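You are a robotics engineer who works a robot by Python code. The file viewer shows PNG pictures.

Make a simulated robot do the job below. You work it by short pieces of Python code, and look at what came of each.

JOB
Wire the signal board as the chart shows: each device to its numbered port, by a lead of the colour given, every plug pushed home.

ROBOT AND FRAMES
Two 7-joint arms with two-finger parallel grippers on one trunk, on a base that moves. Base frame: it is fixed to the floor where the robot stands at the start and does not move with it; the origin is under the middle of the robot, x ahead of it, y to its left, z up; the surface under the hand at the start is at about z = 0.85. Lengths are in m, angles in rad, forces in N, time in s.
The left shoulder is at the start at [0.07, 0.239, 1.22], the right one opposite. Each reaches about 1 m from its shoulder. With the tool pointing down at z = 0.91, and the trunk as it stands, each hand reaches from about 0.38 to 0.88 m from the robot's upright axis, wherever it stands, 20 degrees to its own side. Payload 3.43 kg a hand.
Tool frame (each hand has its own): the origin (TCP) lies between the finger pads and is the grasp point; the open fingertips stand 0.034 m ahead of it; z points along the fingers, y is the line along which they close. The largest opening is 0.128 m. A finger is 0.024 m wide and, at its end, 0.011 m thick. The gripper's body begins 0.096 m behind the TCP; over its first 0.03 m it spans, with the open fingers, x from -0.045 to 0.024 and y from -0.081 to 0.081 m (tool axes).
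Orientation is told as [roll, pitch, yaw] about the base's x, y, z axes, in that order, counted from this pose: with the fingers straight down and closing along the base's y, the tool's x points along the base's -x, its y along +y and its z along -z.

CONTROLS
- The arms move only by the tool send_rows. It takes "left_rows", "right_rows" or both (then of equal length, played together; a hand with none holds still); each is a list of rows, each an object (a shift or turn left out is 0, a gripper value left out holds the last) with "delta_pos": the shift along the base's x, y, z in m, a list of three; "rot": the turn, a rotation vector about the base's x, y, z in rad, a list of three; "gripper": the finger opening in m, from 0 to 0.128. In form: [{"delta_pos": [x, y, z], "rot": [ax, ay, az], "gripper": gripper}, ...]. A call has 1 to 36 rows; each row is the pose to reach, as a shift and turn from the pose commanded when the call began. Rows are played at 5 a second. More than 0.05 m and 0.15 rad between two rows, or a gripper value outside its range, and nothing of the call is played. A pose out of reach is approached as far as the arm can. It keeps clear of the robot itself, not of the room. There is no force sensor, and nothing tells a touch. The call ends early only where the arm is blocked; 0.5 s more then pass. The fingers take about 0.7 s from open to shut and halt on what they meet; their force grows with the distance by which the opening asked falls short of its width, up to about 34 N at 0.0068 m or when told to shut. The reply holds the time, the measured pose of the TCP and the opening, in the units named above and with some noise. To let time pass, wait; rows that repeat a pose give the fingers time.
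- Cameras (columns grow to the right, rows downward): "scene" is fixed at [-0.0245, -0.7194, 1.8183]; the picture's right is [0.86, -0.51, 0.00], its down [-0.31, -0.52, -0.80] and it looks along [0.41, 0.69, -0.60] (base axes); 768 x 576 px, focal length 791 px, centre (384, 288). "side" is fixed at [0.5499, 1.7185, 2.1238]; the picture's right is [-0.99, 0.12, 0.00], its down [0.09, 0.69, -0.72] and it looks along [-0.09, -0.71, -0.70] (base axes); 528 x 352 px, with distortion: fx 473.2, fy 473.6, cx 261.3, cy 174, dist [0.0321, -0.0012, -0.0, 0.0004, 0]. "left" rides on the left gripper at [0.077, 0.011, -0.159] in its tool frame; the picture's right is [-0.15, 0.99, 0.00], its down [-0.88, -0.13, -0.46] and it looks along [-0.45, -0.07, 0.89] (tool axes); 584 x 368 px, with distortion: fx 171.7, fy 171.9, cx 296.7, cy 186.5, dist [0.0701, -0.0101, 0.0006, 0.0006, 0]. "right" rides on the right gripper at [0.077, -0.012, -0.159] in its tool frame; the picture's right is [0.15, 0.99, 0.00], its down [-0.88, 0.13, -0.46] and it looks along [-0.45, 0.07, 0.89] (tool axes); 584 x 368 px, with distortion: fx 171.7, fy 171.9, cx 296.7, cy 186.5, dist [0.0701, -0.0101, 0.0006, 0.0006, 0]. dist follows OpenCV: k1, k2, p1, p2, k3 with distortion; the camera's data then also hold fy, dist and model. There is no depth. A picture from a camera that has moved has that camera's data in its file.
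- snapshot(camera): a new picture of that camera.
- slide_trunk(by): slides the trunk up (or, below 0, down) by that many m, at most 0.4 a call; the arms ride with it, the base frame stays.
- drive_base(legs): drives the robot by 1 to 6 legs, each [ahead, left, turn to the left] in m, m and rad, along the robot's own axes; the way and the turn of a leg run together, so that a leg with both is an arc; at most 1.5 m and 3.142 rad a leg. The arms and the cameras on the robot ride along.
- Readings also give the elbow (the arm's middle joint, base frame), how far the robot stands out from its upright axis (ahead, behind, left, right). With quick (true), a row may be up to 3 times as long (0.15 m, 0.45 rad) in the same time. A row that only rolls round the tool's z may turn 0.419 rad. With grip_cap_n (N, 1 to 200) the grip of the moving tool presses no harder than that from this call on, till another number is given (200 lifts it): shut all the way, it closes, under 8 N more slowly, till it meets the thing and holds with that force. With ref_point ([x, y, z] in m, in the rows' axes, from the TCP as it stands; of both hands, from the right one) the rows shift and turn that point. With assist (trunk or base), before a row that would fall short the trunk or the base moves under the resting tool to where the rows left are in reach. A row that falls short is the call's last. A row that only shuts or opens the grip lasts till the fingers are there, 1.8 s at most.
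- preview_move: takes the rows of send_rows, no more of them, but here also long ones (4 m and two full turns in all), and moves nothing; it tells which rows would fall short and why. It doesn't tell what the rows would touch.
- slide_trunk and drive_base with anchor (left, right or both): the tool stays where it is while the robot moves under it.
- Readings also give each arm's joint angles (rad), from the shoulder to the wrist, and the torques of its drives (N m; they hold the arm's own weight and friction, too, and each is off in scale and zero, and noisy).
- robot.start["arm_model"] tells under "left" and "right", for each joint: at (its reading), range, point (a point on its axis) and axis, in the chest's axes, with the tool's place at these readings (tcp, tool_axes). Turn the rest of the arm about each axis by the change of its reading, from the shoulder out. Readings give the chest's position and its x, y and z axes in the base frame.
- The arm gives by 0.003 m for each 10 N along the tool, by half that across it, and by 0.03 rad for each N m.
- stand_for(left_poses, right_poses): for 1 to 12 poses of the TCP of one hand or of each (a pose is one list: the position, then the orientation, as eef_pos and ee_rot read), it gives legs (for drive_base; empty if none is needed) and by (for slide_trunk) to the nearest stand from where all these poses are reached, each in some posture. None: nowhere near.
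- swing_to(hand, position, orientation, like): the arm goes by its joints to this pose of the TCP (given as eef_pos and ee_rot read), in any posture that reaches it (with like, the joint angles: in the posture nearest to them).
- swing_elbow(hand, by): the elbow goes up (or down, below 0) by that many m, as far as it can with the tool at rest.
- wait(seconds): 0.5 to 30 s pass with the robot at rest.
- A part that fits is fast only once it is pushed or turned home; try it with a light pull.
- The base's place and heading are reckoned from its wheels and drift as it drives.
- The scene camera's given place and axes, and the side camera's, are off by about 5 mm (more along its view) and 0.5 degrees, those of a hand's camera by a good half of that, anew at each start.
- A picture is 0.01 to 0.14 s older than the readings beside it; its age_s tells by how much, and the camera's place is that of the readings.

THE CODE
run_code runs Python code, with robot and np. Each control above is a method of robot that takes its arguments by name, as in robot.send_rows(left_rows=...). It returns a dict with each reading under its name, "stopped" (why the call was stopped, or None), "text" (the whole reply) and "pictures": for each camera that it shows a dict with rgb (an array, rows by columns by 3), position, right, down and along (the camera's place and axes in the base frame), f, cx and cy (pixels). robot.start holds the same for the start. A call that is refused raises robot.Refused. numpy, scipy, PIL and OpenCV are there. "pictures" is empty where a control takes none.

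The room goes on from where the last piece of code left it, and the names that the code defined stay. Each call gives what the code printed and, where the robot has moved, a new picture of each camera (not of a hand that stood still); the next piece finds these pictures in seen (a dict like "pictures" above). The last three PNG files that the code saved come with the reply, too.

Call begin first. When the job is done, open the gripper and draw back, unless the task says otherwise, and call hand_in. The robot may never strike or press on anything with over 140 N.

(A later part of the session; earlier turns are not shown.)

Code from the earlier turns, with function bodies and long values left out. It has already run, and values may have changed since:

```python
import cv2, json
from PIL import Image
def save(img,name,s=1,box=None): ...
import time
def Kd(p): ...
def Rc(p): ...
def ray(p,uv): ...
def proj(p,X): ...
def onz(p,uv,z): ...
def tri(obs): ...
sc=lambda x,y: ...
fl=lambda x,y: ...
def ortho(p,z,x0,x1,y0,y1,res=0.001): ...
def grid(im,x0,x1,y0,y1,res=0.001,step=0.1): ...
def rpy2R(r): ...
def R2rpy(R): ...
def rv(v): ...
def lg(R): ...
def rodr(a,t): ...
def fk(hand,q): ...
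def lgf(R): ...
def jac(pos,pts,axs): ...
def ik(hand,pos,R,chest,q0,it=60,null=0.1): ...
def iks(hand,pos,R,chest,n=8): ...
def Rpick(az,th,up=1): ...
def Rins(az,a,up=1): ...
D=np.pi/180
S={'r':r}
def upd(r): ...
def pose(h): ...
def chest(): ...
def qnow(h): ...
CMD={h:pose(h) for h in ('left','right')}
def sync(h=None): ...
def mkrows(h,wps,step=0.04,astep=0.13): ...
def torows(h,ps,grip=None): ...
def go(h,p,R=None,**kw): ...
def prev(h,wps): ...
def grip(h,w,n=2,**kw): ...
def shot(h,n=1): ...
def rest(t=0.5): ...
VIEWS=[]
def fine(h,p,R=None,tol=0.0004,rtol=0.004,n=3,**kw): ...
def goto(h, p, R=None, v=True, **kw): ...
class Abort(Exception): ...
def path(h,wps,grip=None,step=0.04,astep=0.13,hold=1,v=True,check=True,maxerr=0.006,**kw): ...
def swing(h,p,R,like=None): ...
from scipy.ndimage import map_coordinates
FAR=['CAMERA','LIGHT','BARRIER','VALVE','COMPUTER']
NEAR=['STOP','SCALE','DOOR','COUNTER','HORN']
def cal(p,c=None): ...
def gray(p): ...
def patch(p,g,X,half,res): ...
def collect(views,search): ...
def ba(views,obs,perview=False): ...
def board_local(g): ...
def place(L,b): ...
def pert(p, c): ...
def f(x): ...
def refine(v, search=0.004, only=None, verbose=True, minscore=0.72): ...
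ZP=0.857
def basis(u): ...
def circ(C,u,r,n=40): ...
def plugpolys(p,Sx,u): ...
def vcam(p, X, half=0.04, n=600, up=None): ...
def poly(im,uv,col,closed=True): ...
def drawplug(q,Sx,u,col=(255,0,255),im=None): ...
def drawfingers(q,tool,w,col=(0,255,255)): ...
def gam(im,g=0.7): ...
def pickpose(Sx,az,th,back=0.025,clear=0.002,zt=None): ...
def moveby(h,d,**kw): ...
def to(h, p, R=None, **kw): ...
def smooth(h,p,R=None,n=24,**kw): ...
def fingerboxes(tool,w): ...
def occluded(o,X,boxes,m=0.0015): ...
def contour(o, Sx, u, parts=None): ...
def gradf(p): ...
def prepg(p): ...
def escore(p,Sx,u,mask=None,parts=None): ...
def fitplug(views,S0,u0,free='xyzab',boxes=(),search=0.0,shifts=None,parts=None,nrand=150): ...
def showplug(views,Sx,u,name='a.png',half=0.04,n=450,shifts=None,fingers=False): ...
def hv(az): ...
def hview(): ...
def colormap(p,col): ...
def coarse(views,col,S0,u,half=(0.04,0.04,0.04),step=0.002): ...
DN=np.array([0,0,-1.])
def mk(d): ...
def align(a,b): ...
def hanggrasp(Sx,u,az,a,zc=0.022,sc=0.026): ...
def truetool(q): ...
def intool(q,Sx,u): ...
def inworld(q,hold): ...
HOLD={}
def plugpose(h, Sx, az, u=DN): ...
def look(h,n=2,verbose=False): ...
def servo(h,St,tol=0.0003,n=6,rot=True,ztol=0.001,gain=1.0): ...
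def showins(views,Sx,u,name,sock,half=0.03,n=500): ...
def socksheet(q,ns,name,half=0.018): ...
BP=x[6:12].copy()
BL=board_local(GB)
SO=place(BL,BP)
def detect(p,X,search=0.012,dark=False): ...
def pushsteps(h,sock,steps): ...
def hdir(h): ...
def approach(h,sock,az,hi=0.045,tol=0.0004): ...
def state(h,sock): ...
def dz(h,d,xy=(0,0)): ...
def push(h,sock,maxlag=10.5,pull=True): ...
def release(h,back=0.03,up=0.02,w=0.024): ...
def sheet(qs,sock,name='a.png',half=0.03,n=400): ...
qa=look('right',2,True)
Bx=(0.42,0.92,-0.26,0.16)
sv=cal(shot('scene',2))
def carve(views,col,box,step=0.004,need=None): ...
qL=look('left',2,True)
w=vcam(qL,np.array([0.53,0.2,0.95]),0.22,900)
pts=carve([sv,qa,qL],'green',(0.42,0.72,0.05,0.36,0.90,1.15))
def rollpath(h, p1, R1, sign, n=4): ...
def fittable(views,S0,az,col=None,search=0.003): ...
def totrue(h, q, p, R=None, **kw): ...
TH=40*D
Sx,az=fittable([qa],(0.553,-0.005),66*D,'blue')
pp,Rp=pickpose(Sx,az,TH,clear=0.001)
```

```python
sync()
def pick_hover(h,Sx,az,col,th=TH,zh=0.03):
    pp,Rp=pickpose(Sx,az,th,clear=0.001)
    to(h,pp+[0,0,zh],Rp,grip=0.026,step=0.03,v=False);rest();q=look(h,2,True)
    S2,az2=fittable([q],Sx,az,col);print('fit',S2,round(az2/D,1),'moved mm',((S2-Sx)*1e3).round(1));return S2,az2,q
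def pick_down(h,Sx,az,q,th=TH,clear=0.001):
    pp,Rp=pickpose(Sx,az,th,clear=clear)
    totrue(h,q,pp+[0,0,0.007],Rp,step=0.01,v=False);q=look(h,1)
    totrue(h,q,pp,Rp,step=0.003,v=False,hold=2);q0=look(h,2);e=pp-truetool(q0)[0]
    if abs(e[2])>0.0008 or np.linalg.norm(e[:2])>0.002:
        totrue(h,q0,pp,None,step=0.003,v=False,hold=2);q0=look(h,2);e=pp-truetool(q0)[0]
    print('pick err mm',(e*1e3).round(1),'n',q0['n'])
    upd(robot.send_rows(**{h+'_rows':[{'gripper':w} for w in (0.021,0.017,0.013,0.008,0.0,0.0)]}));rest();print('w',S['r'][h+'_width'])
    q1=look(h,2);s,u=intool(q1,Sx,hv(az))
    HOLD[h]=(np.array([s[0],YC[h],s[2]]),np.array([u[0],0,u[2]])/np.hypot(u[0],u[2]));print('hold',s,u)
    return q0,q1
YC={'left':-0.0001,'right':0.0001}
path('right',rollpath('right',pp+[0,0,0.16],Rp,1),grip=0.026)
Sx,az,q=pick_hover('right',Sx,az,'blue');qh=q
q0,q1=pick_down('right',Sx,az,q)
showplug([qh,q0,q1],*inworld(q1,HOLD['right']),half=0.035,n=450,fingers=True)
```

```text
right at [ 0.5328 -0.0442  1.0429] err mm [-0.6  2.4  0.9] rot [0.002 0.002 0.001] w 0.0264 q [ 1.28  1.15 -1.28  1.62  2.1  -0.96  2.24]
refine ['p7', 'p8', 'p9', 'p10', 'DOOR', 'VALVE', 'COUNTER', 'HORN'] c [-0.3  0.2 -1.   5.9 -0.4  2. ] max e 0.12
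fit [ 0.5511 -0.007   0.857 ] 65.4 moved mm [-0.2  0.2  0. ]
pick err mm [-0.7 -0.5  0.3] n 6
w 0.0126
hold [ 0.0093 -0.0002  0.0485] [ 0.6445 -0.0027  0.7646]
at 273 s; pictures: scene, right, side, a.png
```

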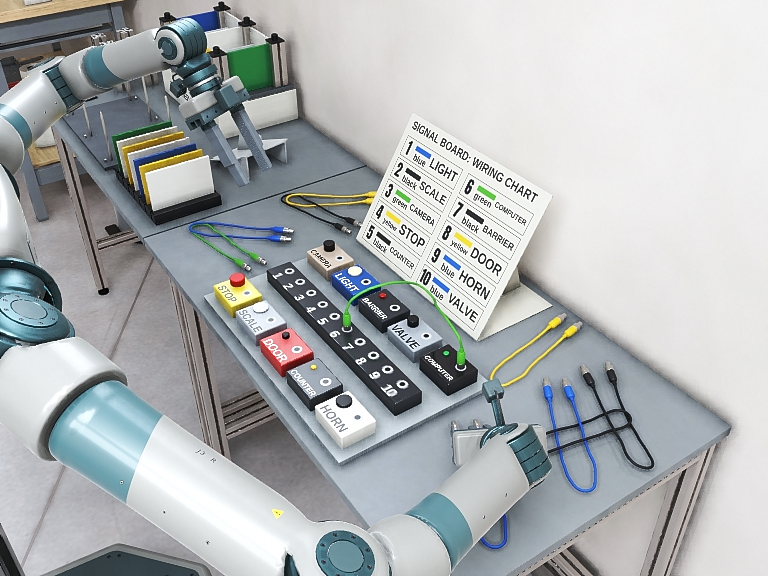

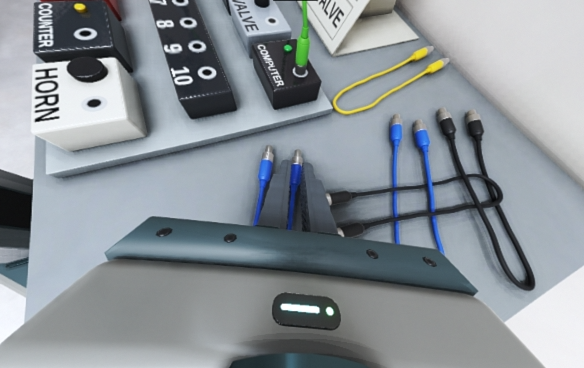

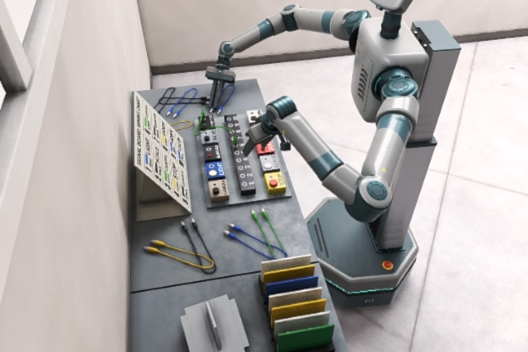

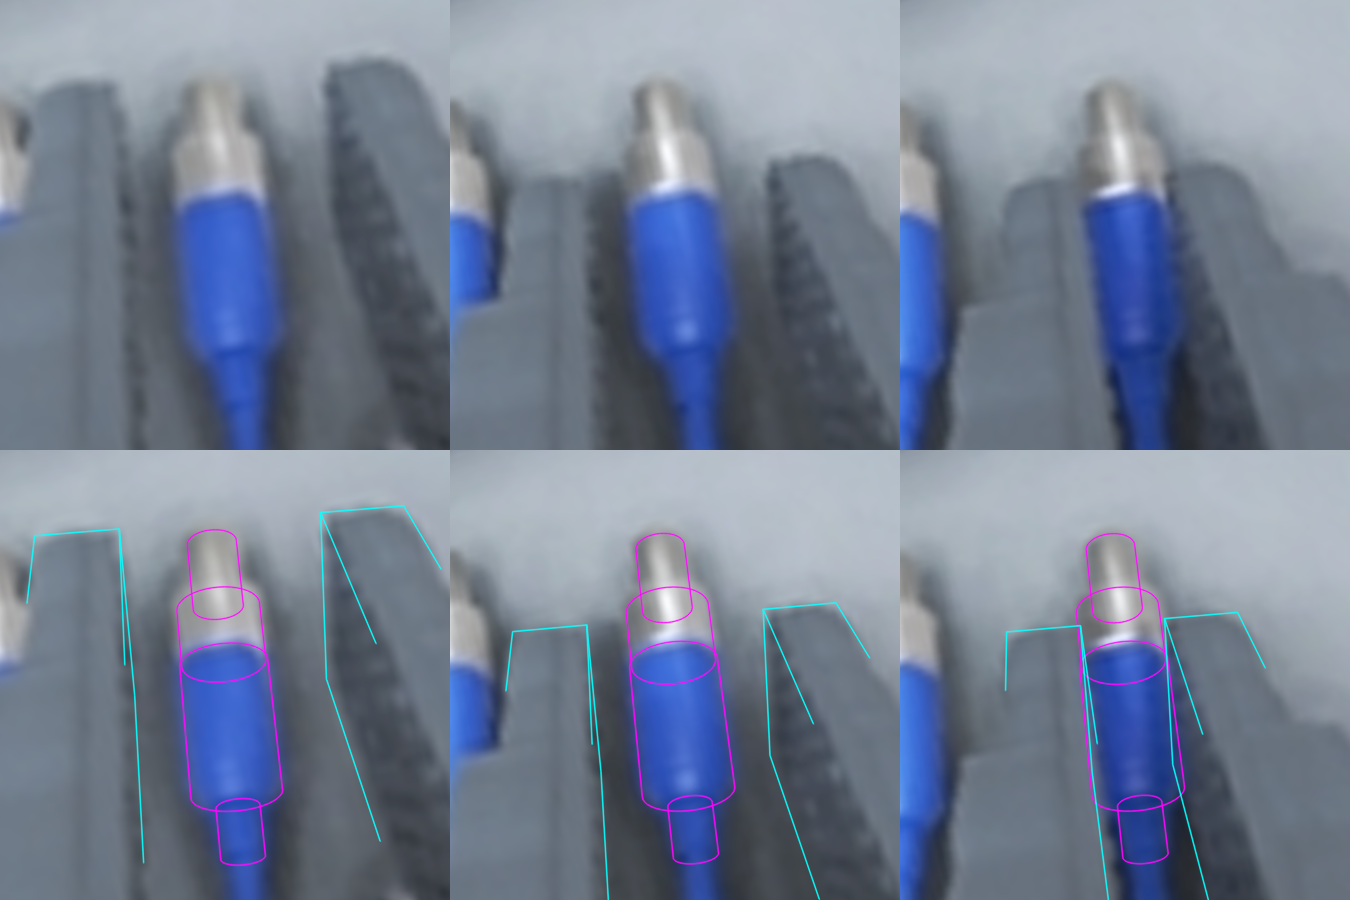

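```python
OTH={'left':'right','right':'left'};SG={'left':-1,'right':1}
def hangR(h,roll=0): return Rpick(SG[h]*88*D,TH)@rv([0,0,-SG[h]*roll])
p0=CMD['right'][0].copy()
for roll in (0,20*D,40*D):
    wp=[(p0+[0,0,0.03],None),(p0+[0,0,0.30],hangR('right',roll)),(np.r_[p0[:2],1.47],hangR('right',roll)),((0.42,0.36,1.49),hangR('right',roll))]
    print(roll,prev('right',wp))
```

```text
0 every row is in reach
0.3490658503988659 every row is in reach
0.6981317007977318 every row is in reach
at 273 s; pictures: scene, side
```

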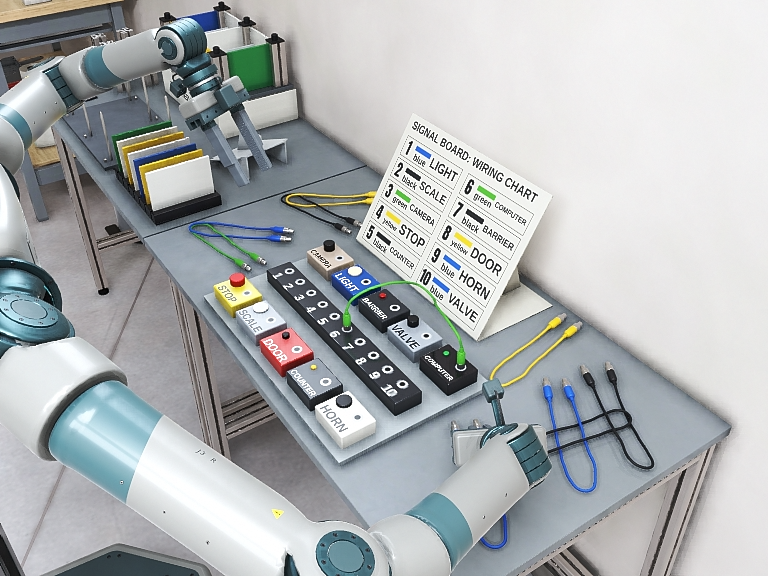

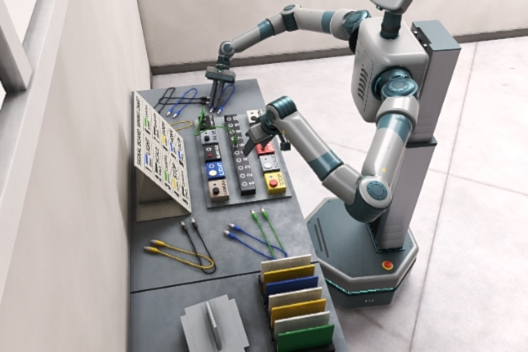

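```python
def lift(h,Bxy,top=1.47,roll=0):
    Rh=hangR(h,roll);d=hv(SG[h]*88*D)
    moveby(h,[0,0,0.03],step=0.01,v=False)
    p=CMD[h][0]
    xy=np.array(Bxy)+0.03*d[:2]
    go(h,np.r_[(p[:2]+xy)/2,1.10],step=0.03,v=False)
    go(h,np.r_[xy,1.25],Rh,step=0.025,v=False)
    go(h,np.r_[xy,1.35],Rh,step=0.01,v=False)
    go(h,np.r_[xy,top],Rh,step=0.03)
def hang_views(h,col,azs,Bg=None,dist=0.075,a=35*D):
    # h: the free hand
    o=OTH[h];HV=[];LP=[]
    if Bg is None: Bg=pose(o)[0]+[0.002,-SG[o]*0.046,-0.435]
    for k,az in enumerate(azs):
        smooth(h,Bg-dist*hv(az)+[0,0,0.045],Rins(az,a),n=12,grip=0.08,v=False)
        rest(12 if k==0 else 1.5);HV.append(look(h,2,True));LP.append(pose(o)[0])
    B0,s_=coarse(HV,col,Bg,DN);sh=[l-LP[-1] for l in LP]
    Bs,Bu,sc_=fitplug(HV,B0,DN,search=0.003,shifts=sh,nrand=80);print('hang',Bs,Bu,'coarse',round(s_,2),'offset',Bs-LP[-1])
    return dict(HV=HV,LP=LP,sh=sh,S=Bs,u=Bu)
lift('right',(0.51,-0.005))
smooth('right',(0.42,0.36,1.49),n=30)
H=hang_views('left','blue',[-95*D,-35*D])
showplug(H['HV'],H['S'],H['u'],half=0.035,n=450,shifts=H['sh'])
```

```text
right at [0.5097 0.0271 1.4677] err mm [-1.3  2.1 -2.3] rot [-0.004  0.002 -0.001] w 0.0126 q [ 1.98  0.7  -1.14  0.99  2.3  -1.82  2.35]
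right at [0.4191 0.3622 1.4897] err mm [-0.9  2.2 -0.3] rot [-0.004  0.002 -0.001] w 0.0126 q [ 2.08  0.37 -1.22  1.4   2.25 -1.29  2.89]
refine ['p3', 'p4', 'p5', 'p9', 'LIGHT', 'SCALE', 'BARRIER', 'DOOR', 'VALVE', 'COUNTER'] c [ 1.3  0.1 -0.4 -0.3 -1.8 -0.7] max e 0.1
refine ['p1', 'p2', 'p3', 'p4', 'p5', 'p7', 'p8', 'p9', 'CAMERA', 'LIGHT', 'SCALE', 'BARRIER', 'DOOR', 'COUNTER', 'HORN'] c [-0.1  0.5 -0.1 -0.1 -0.8  0.2] max e 0.12
hang [0.4112 0.3155 1.0586] [-0.0042  0.0034 -1.    ] coarse 0.91 offset [-0.0062 -0.0465 -0.4338]
at 309 s; pictures: scene, right, left, side, a.png
```

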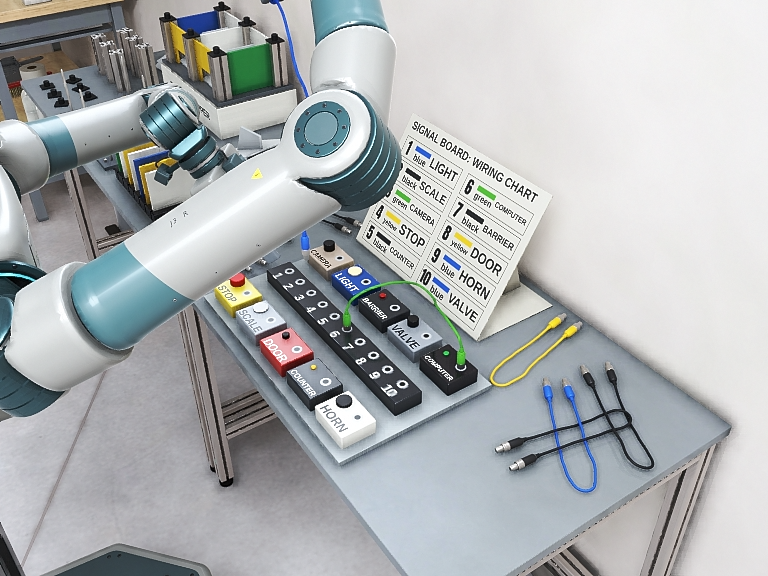

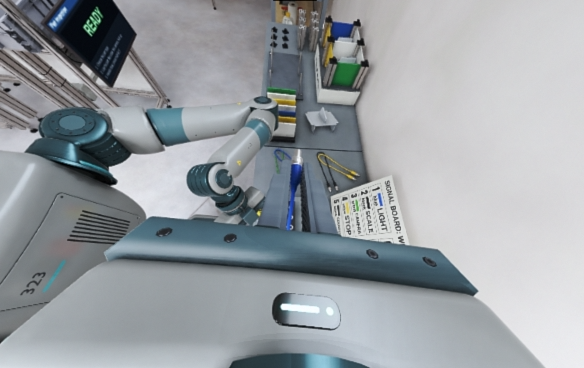

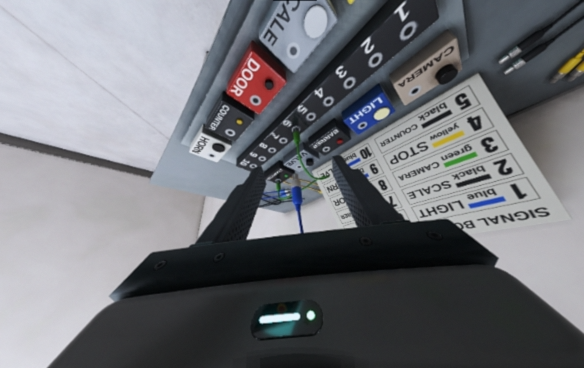

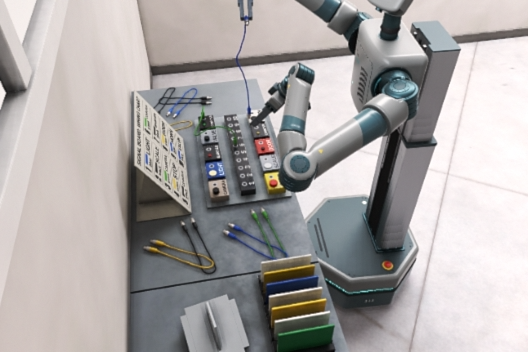

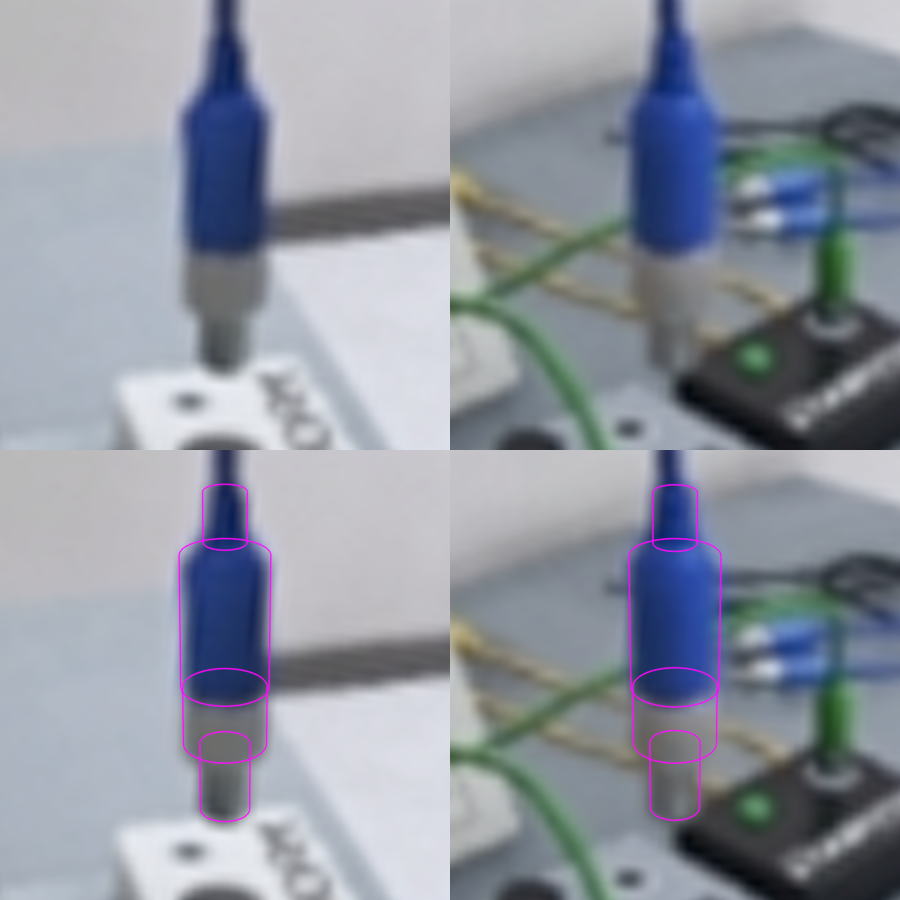

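```python
def hang_grasp(h,H,az,a=35*D):
    o=OTH[h];pg,Rg=hanggrasp(H['S'],H['u'],az,a)
    off=CMD[h][0]-pose(h)[0]
    smooth(h,pg+off-0.045*hv(az),Rg,n=8,grip=0.036,v=False);q=look(h,1)
    sft=pose(o)[0]-H['LP'][-1];e=pg+sft-truetool(q)[0]
    smooth(h,CMD[h][0]+e,Rg@truetool(q)[1].T@CMD[h][1],n=7,v=False);q=look(h,1)
    sft=pose(o)[0]-H['LP'][-1];e=pg+sft-truetool(q)[0]
    if np.linalg.norm(e)>0.0015: moveby(h,e,step=0.002,v=False)
    rest(1.5);q0=look(h,2,True);sft=pose(o)[0]-H['LP'][-1]
    S1,u1,_=fitplug(H['HV']+[q0],H['S']+sft,H['u'],shifts=[s-sft for s in H['sh']]+[np.zeros(3)])
    s,u=intool(q0,S1,u1);print('in tool',s,u,'refit mm',((S1-H['S']-sft)*1e3).round(1))
    if abs(s[1])>0.005: raise Abort('plug not centred')
    upd(robot.send_rows(**{h+'_rows':[{'gripper':w} for w in (0.03,0.025,0.021,0.017,0.013,0.008,0.0,0.0)]}));rest();print('w',S['r'][h+'_width'])
    HOLD[h]=(np.array([s[0],YC[h],s[2]]),np.array([u[0],0,u[2]])/np.hypot(u[0],u[2]))
    return q0,look(h,2)
def rolldown(h,sense=None):
    # the upper hand comes down on its own side and rolls its plug downward
    o=OTH[h];s=SG[h];b=pose(o)[0];sense=-s if sense is None else sense
    R1=Rins(s*80*D,TH);p1=np.array([b[0]+0.04,b[1]-s*0.16,b[2]+0.12])
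    wp=rollpath(h,p1,R1,sense,n=6);p0=CMD[h][0]
    wp=[(np.r_[p0[:2]+(p1-p0)[:2]*min(1,(k+1)/6*1.3),p[2]],R) for k,(p,R) in enumerate(wp)]
    path(h,wp,step=0.025,astep=0.12)
def mutual(c,z=1.02,sep=0.14,azs=(-45*D,45*D),first='left'):
    P_={'left':plugpose('left',(c[0],c[1]+sep/2,z),azs[0]),'right':plugpose('right',(c[0],c[1]-sep/2,z),azs[1])}
    for h in (first,OTH[first]): to(h,*P_[h],step=0.025,v=False)
    rest();return mutual_look()
def mutual_look():
    q={h:look(h,3,True) for h in ('left','right')}
    bx=sum([fingerboxes(truetool(q[h]),q[h]['w']) for h in q],[]);ims=[]
    for h in q:
        Sx,u=inworld(q[h],HOLD[h]);vs=[q[h],q[OTH[h]]]
        a_=fitplug(vs,Sx,u,boxes=bx,free='xyz');s,ut=intool(q[h],a_[0],a_[1]);print(h,'fit minus hold (tool mm)',((s-HOLD[h][0])*1e3).round(1))
        for p in vs:
            w=vcam(p,Sx-0.008*u,0.03,400);raw=w['rgb'].copy();drawplug(w,Sx,u);ims.append(np.vstack([raw,w['rgb']]))
    Image.fromarray(gam(np.hstack(ims),0.7)).save('a.png');return q
q0,q1=hang_grasp('left',H,-45*D)
rolldown('right')
Q=mutual((0.47,0.23),z=1.03,first='right')
```

```text
refine ['p3', 'p4', 'p5', 'p7', 'p8', 'p9', 'p10', 'CAMERA', 'LIGHT', 'BARRIER', 'DOOR', 'COUNTER', 'HORN'] c [ 0.6  1.4 -1.3  0.2 -0.3  0.9] max e 0.09
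in tool [0.0157 0.0005 0.0432] [0.5764 0.0026 0.8172] refit mm [0.  0.3 0.1]
w 0.0122
right at [0.4416 0.1644 1.2254] err mm [-0.8  0.4  1.3] rot [ 0.002  0.002 -0.003] w 0.0126 q [ 1.43  0.75 -0.87  1.91  1.84 -1.49 -0.2 ]
refine ['p4', 'p5', 'p7', 'p8', 'p9', 'p10', 'LIGHT', 'BARRIER', 'DOOR', 'COUNTER', 'HORN'] c [-0.5  0.3 -1.5 -0.2 -0.3 -0.3] max e 0.1
refine ['p3', 'p4', 'p5', 'p7', 'p8', 'p9', 'p10', 'STOP', 'SCALE', 'BARRIER', 'DOOR', 'VALVE', 'COUNTER'] c [ 1.   0.2 -1.2  2.6  0.7  1.8] max e 0.2
left fit minus hold (tool mm) [0.5 0.3 0.4]
right fit minus hold (tool mm) [-0.5 -0.1  1. ]
at 330 s; pictures: scene, right, left, side, a.png
```

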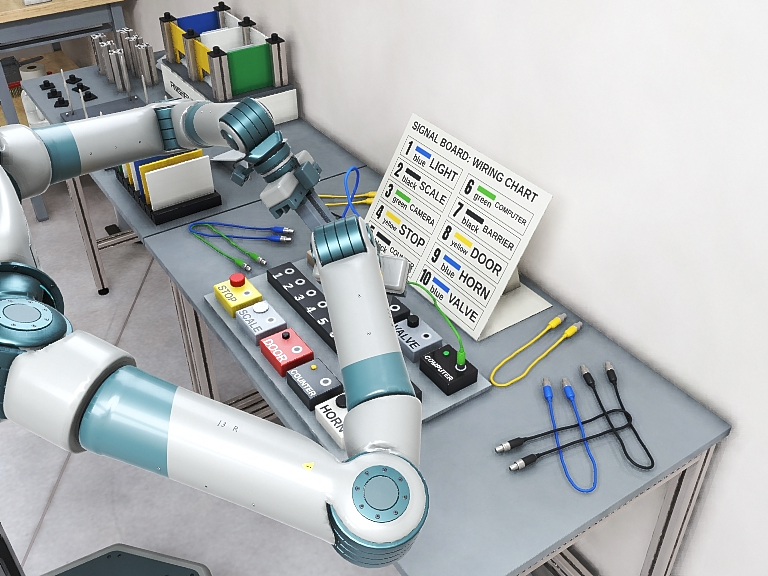

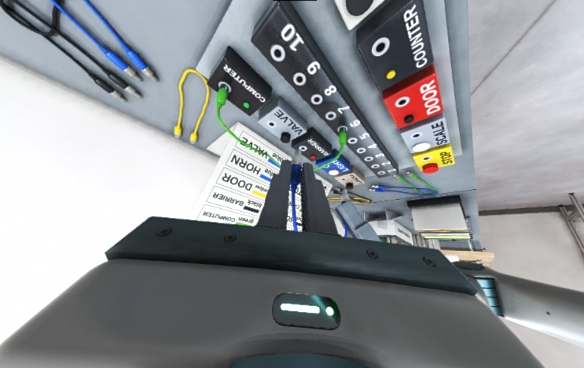

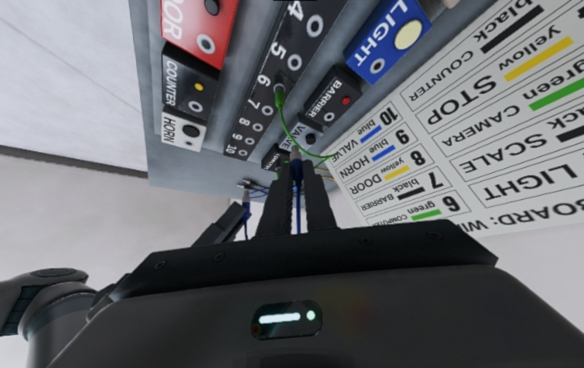

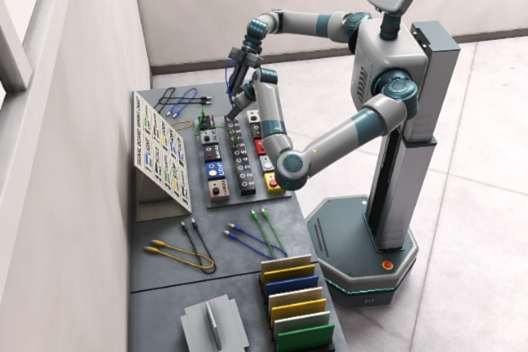

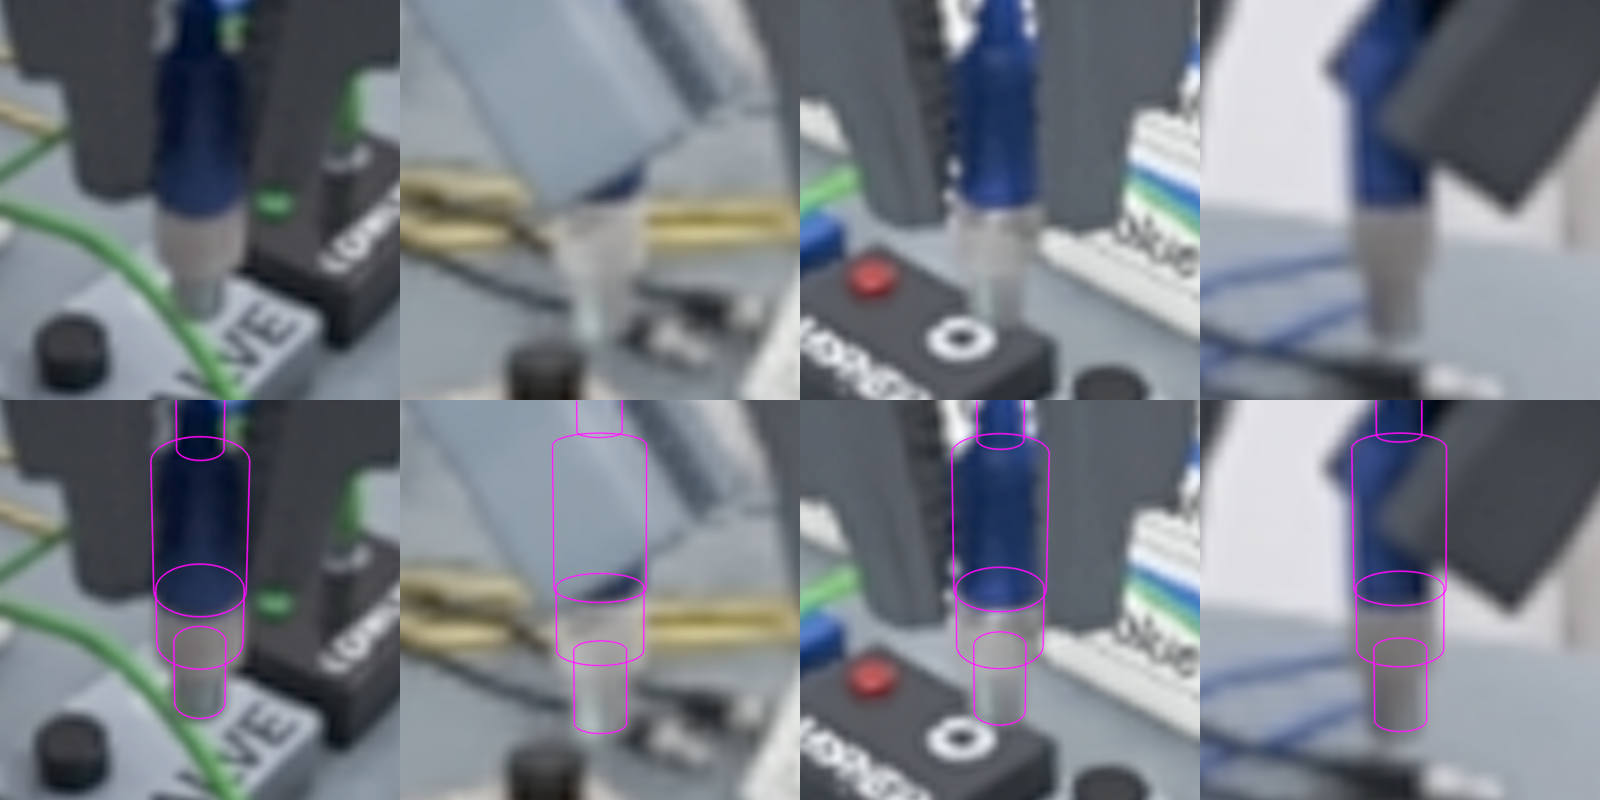

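```python
ZP=0.8562;ZT=0.8493
HOLD['right']=(HOLD['right'][0]+[-0.0005,0,0.0009],HOLD['right'][1])
def hover(h,xy,az,z=1.02):
    return to(h,*plugpose(h,(xy[0],xy[1],z),az),step=0.025,v=False)
def insert(h,sock,az,zh=1.02,rel=True,**kw):
    hover(h,SO[sock][:2],az,zh)
    q,e=approach(h,sock,az,**kw);qs=[q]
    if np.linalg.norm(e[:2])>0.0012 or q['n']<2:
        sheet(qs,sock);print('not aligned');return False,qs
    ok,q=push(h,sock);qs.append(q)
    if ok and rel: qs.append(release(h))
    sheet(qs,sock,sock+'.png');return ok,qs
hover('right',(0.48,0.07),65*D,1.0)
ok,qs=insert('left','VALVE',-42*D)
```

```text
servo 0 n 7 e mm [ 0.31  0.79 -2.27] tilt deg [-0.1 -0. ] c [-0.6  0.9 -1.   0.1  1.5 -0.1]
  servo 1 n 6 e mm [ 0.18 -0.11 -0.2 ] tilt deg [-0.1 -0. ] c [-0.4 -0.5 -0.1  1.1 -2.6 -1. ]
  servo 0 n 6 e mm [ 0.18 -0.11 -4.69] tilt deg [-0.1 -0. ] c [-0.4 -0.5 -0.   1.1 -2.6 -1. ]
  servo 1 n 6 e mm [-1.43 -0.14 -1.26] tilt deg [-0.1 -0. ] c [-0.1  0.8 -0.2  1.2 -1.3 -0.7]
  servo 2 n 6 e mm [-0.34 -0.03  0.11] tilt deg [-0.1 -0. ] c [-0.8 -0.5 -0.9 -0.7 -0.6 -0.1]
push (height,lag) [(15.2, 0.8), (12.6, 0.2), (11.7, 1.4), (10.4, 2.0), (8.8, 2.4), (7.5, 3.1), (6.7, 4.3), (5.8, 5.4), (3.0, 4.6), (1.5, 5.1), (1.4, 7.0), (1.4, 9.0), (1.4, 11.0)] xy [-0.2 -0.3] w 0.0122 n 6
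pull: lag -2.5 moved -0.00 mm
again: height 1.4 lag 8.5
at 356 s; pictures: scene, right, left, side, VALVE.png
```

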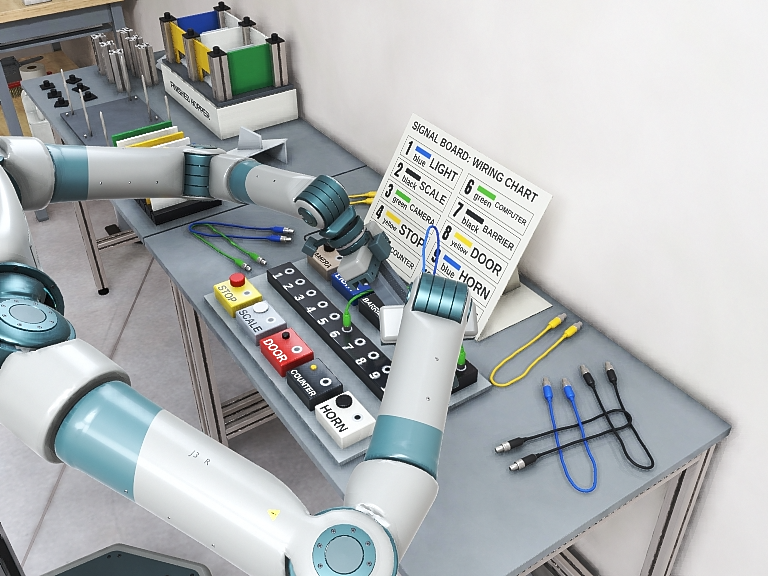

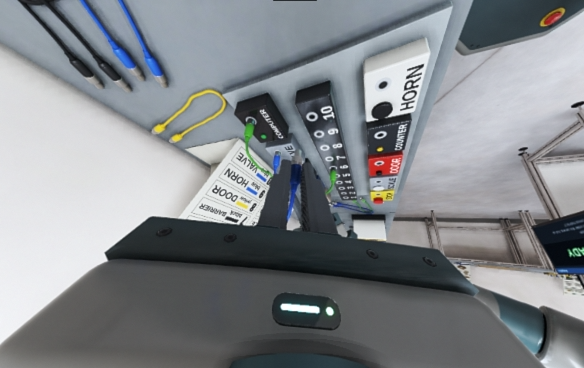

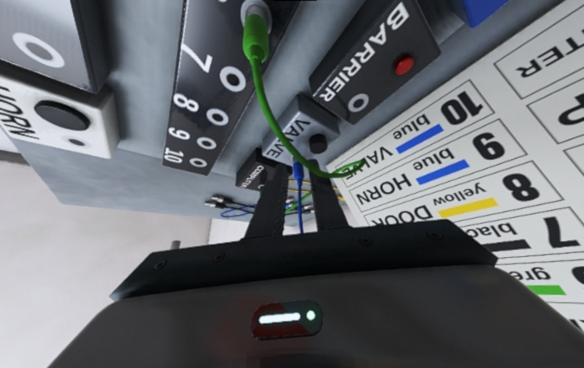

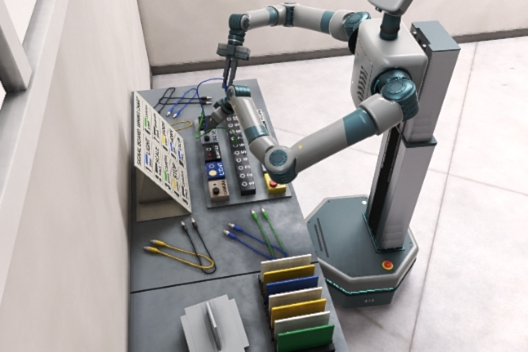

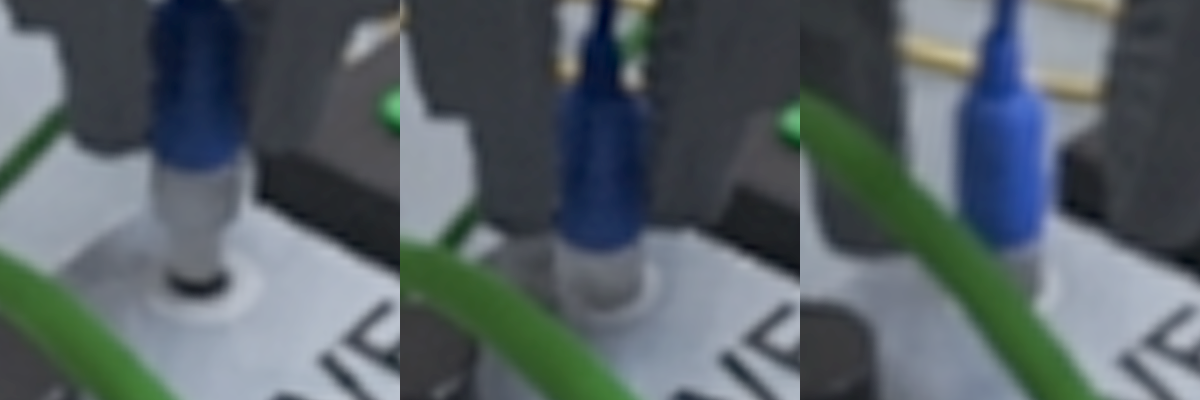

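```python
def retreat(h,up=0.10,back=0.04): moveby(h,-back*hdir(h)+[0,0,up],step=0.025,v=False)
retreat('left');go('left',(0.42,0.45,1.10),Rins(-60*D,30*D))
ok,qs=insert('right','p10',65*D,zh=0.99)
if ok: retreat('right');go('right',(0.5,-0.15,1.10),Rins(60*D,25*D))
```

```text
left at [0.4214 0.4514 1.0965] err mm [ 1.4  1.4 -3.5] rot [-0.     0.002 -0.003] w 0.0248 q [ 1.32  0.88 -1.03  2.17  1.52 -1.44  0.21]
  servo 0 n 3 e mm [ 0.91  0.37 -1.9 ] tilt deg [-0.2  0. ] c [ 0.4  0.6 -0.3  2.4 -0.2 -0.6]
  servo 0 n 3 e mm [ 0.91  0.37 -6.39] tilt deg [-0.2  0. ] c [ 0.4  0.6 -0.3  2.4 -0.1 -0.6]
  servo 1 n 2 e mm [ 0.63  0.59 -2.56] tilt deg [-0.1 -0. ] c [ 0.2 -0.1 -0.2  0.1 -0.1  1.7]
  servo 2 n 2 e mm [-0.3   0.43  0.83] tilt deg [-0.1  0. ] c [ 1.1 -0.8 -0.2  0.3 -0.5 -0.4]
  servo 3 n 2 e mm [ 1.07 -0.76  0.31] tilt deg [-0.2  0. ] c [ 0.8 -0.3 -0.1  0.4 -0.4  0.9]
  servo 4 n 2 e mm [ 0.69  0.56 -1.02] tilt deg [-0.2 -0.1] c [ 0.4 -0.1  0.1  0.3 -0.2 -0.3]
push (height,lag) [(15.3, -0.2), (12.9, -0.6), (11.2, -0.3), (10.3, 0.8), (8.3, 0.8), (7.2, 1.7), (6.9, 3.4), (5.8, 4.3), (3.3, 3.8), (2.0, 4.5), (1.7, 6.2), (2.0, 8.4), (2.0, 10.5)] xy [ 0.4 -1.4] w 0.0126 n 2
pull: lag -2.9 moved -0.45 mm
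again: height 1.8 lag 8.7
right at [ 0.4984 -0.1464  1.0993] err mm [-1.6  3.6 -0.7] rot [ 0.     0.001 -0.005] w 0.0245 q [ 1.27  1.13 -0.93  1.6   1.71 -1.58 -0.6 ]
at 386 s; pictures: scene, right, left, side, p10.png
```

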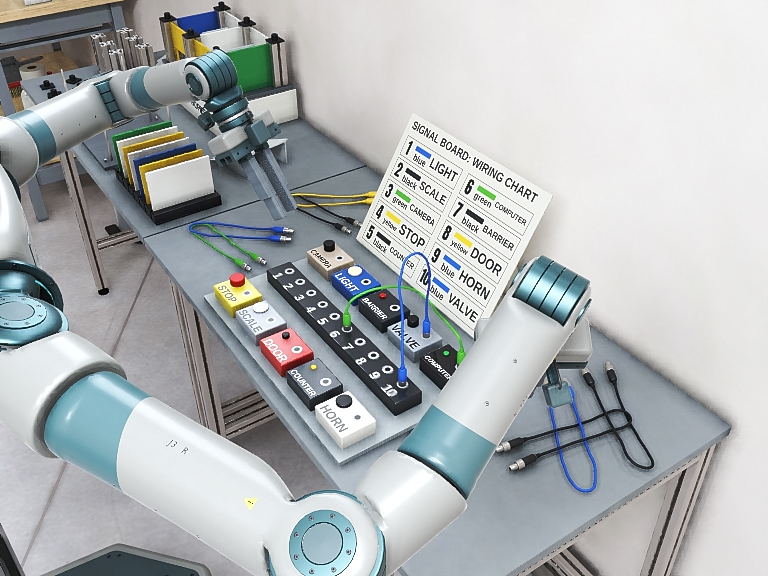

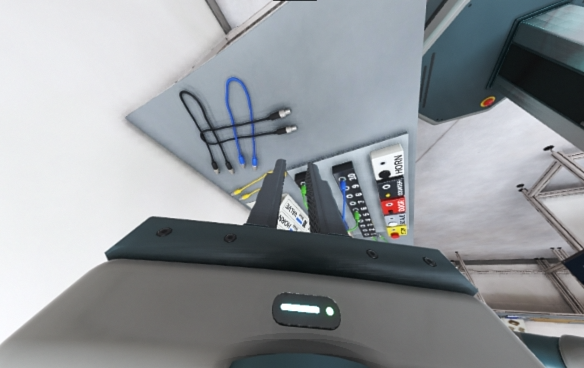

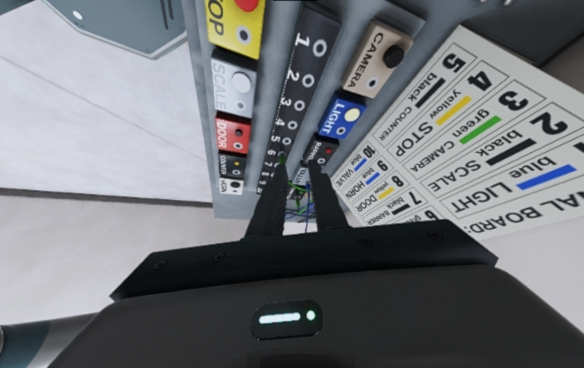

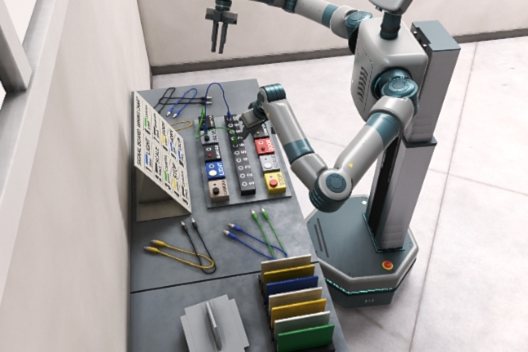

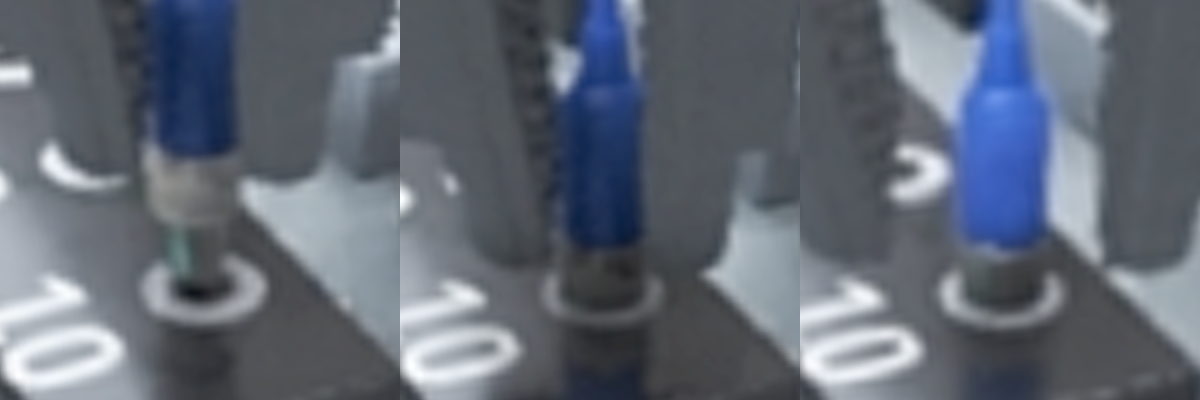

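```python
RES=0.00025;MX0,MX1,MY0,MY1=-0.17,0.14,-0.26,0.26
def b2w(P_): return np.array(P_)@rv(BP[3:]).T+BP[:3]
xs=MX1-np.arange(int(round((MX1-MX0)/RES)))*RES;ys=MY1-np.arange(int(round((MY1-MY0)/RES)))*RES
XX,YY=np.meshgrid(xs,ys,indexing='ij');PW=b2w(np.c_[XX.ravel(),YY.ravel(),0*XX.ravel()])
acc=np.zeros(XX.shape,np.float32);wsum=np.zeros(XX.shape,np.float32);t0=time.time()
PS=PW.reshape(XX.shape+(3,))[::8,::8];shp=PS.shape[:2];PS=PS.reshape(-1,3)
for i,v in enumerate(VIEWS):
    q=refine(v,verbose=False)
    if q['n']<6: continue
    uv=proj(q,PS);J1=proj(q,PS+[.001,0,0])-uv;J2=proj(q,PS+[0,.001,0])-uv
    sv_=np.linalg.svd(np.stack([J1,J2],2),compute_uv=False)[:,1]
    Xc=(PS-q['position'])@Rc(q)
    ok=(Xc[:,2]>0.02)&(np.hypot(Xc[:,0],Xc[:,1])<2*Xc[:,2])&(uv[:,0]>5)&(uv[:,0]<578)&(uv[:,1]>5)&(uv[:,1]<210)&~occluded(q['position'],PS,fingerboxes(truetool(q),q['w']),0.006)
    wt=cv2.GaussianBlur(cv2.erode((ok*sv_**6).reshape(shp).astype(np.float32),np.ones((5,5))),(0,0),1)
    wt=cv2.resize(wt,XX.shape[::-1]);U=proj(q,PW).reshape(XX.shape+(2,)).astype(np.float32)
    acc+=wt*cv2.remap(gray(q),U[...,0],U[...,1],cv2.INTER_CUBIC);wsum+=wt
REF=acc/(wsum+1e-12);print(time.time()-t0)
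FEAT=[]
for i in range(10): FEAT.append(('d%d'%(i+1),np.array([-0.0235,BL['p%d'%(i+1)][1],0]),0.0125,0.013))
for n in FAR+NEAR:
    for k,dy in enumerate((0.0,0.02,0.04)): FEAT.append((n+str(k),BL[n]+[-0.031,dy,0],0.010,0.012))
im=cv2.cvtColor(np.clip(REF,0,255).astype(np.uint8),cv2.COLOR_GRAY2RGB)
for n,c,hx,hy in FEAT: cv2.rectangle(im,(int((MY1-c[1]-hy)/RES),int((MX1-c[0]-hx)/RES)),(int((MY1-c[1]+hy)/RES),int((MX1-c[0]+hx)/RES)),(255,0,0),2)
save(im,'a.png',0.7)
```

```text
34.098692178726196
at 386 s; pictures: a.png
```

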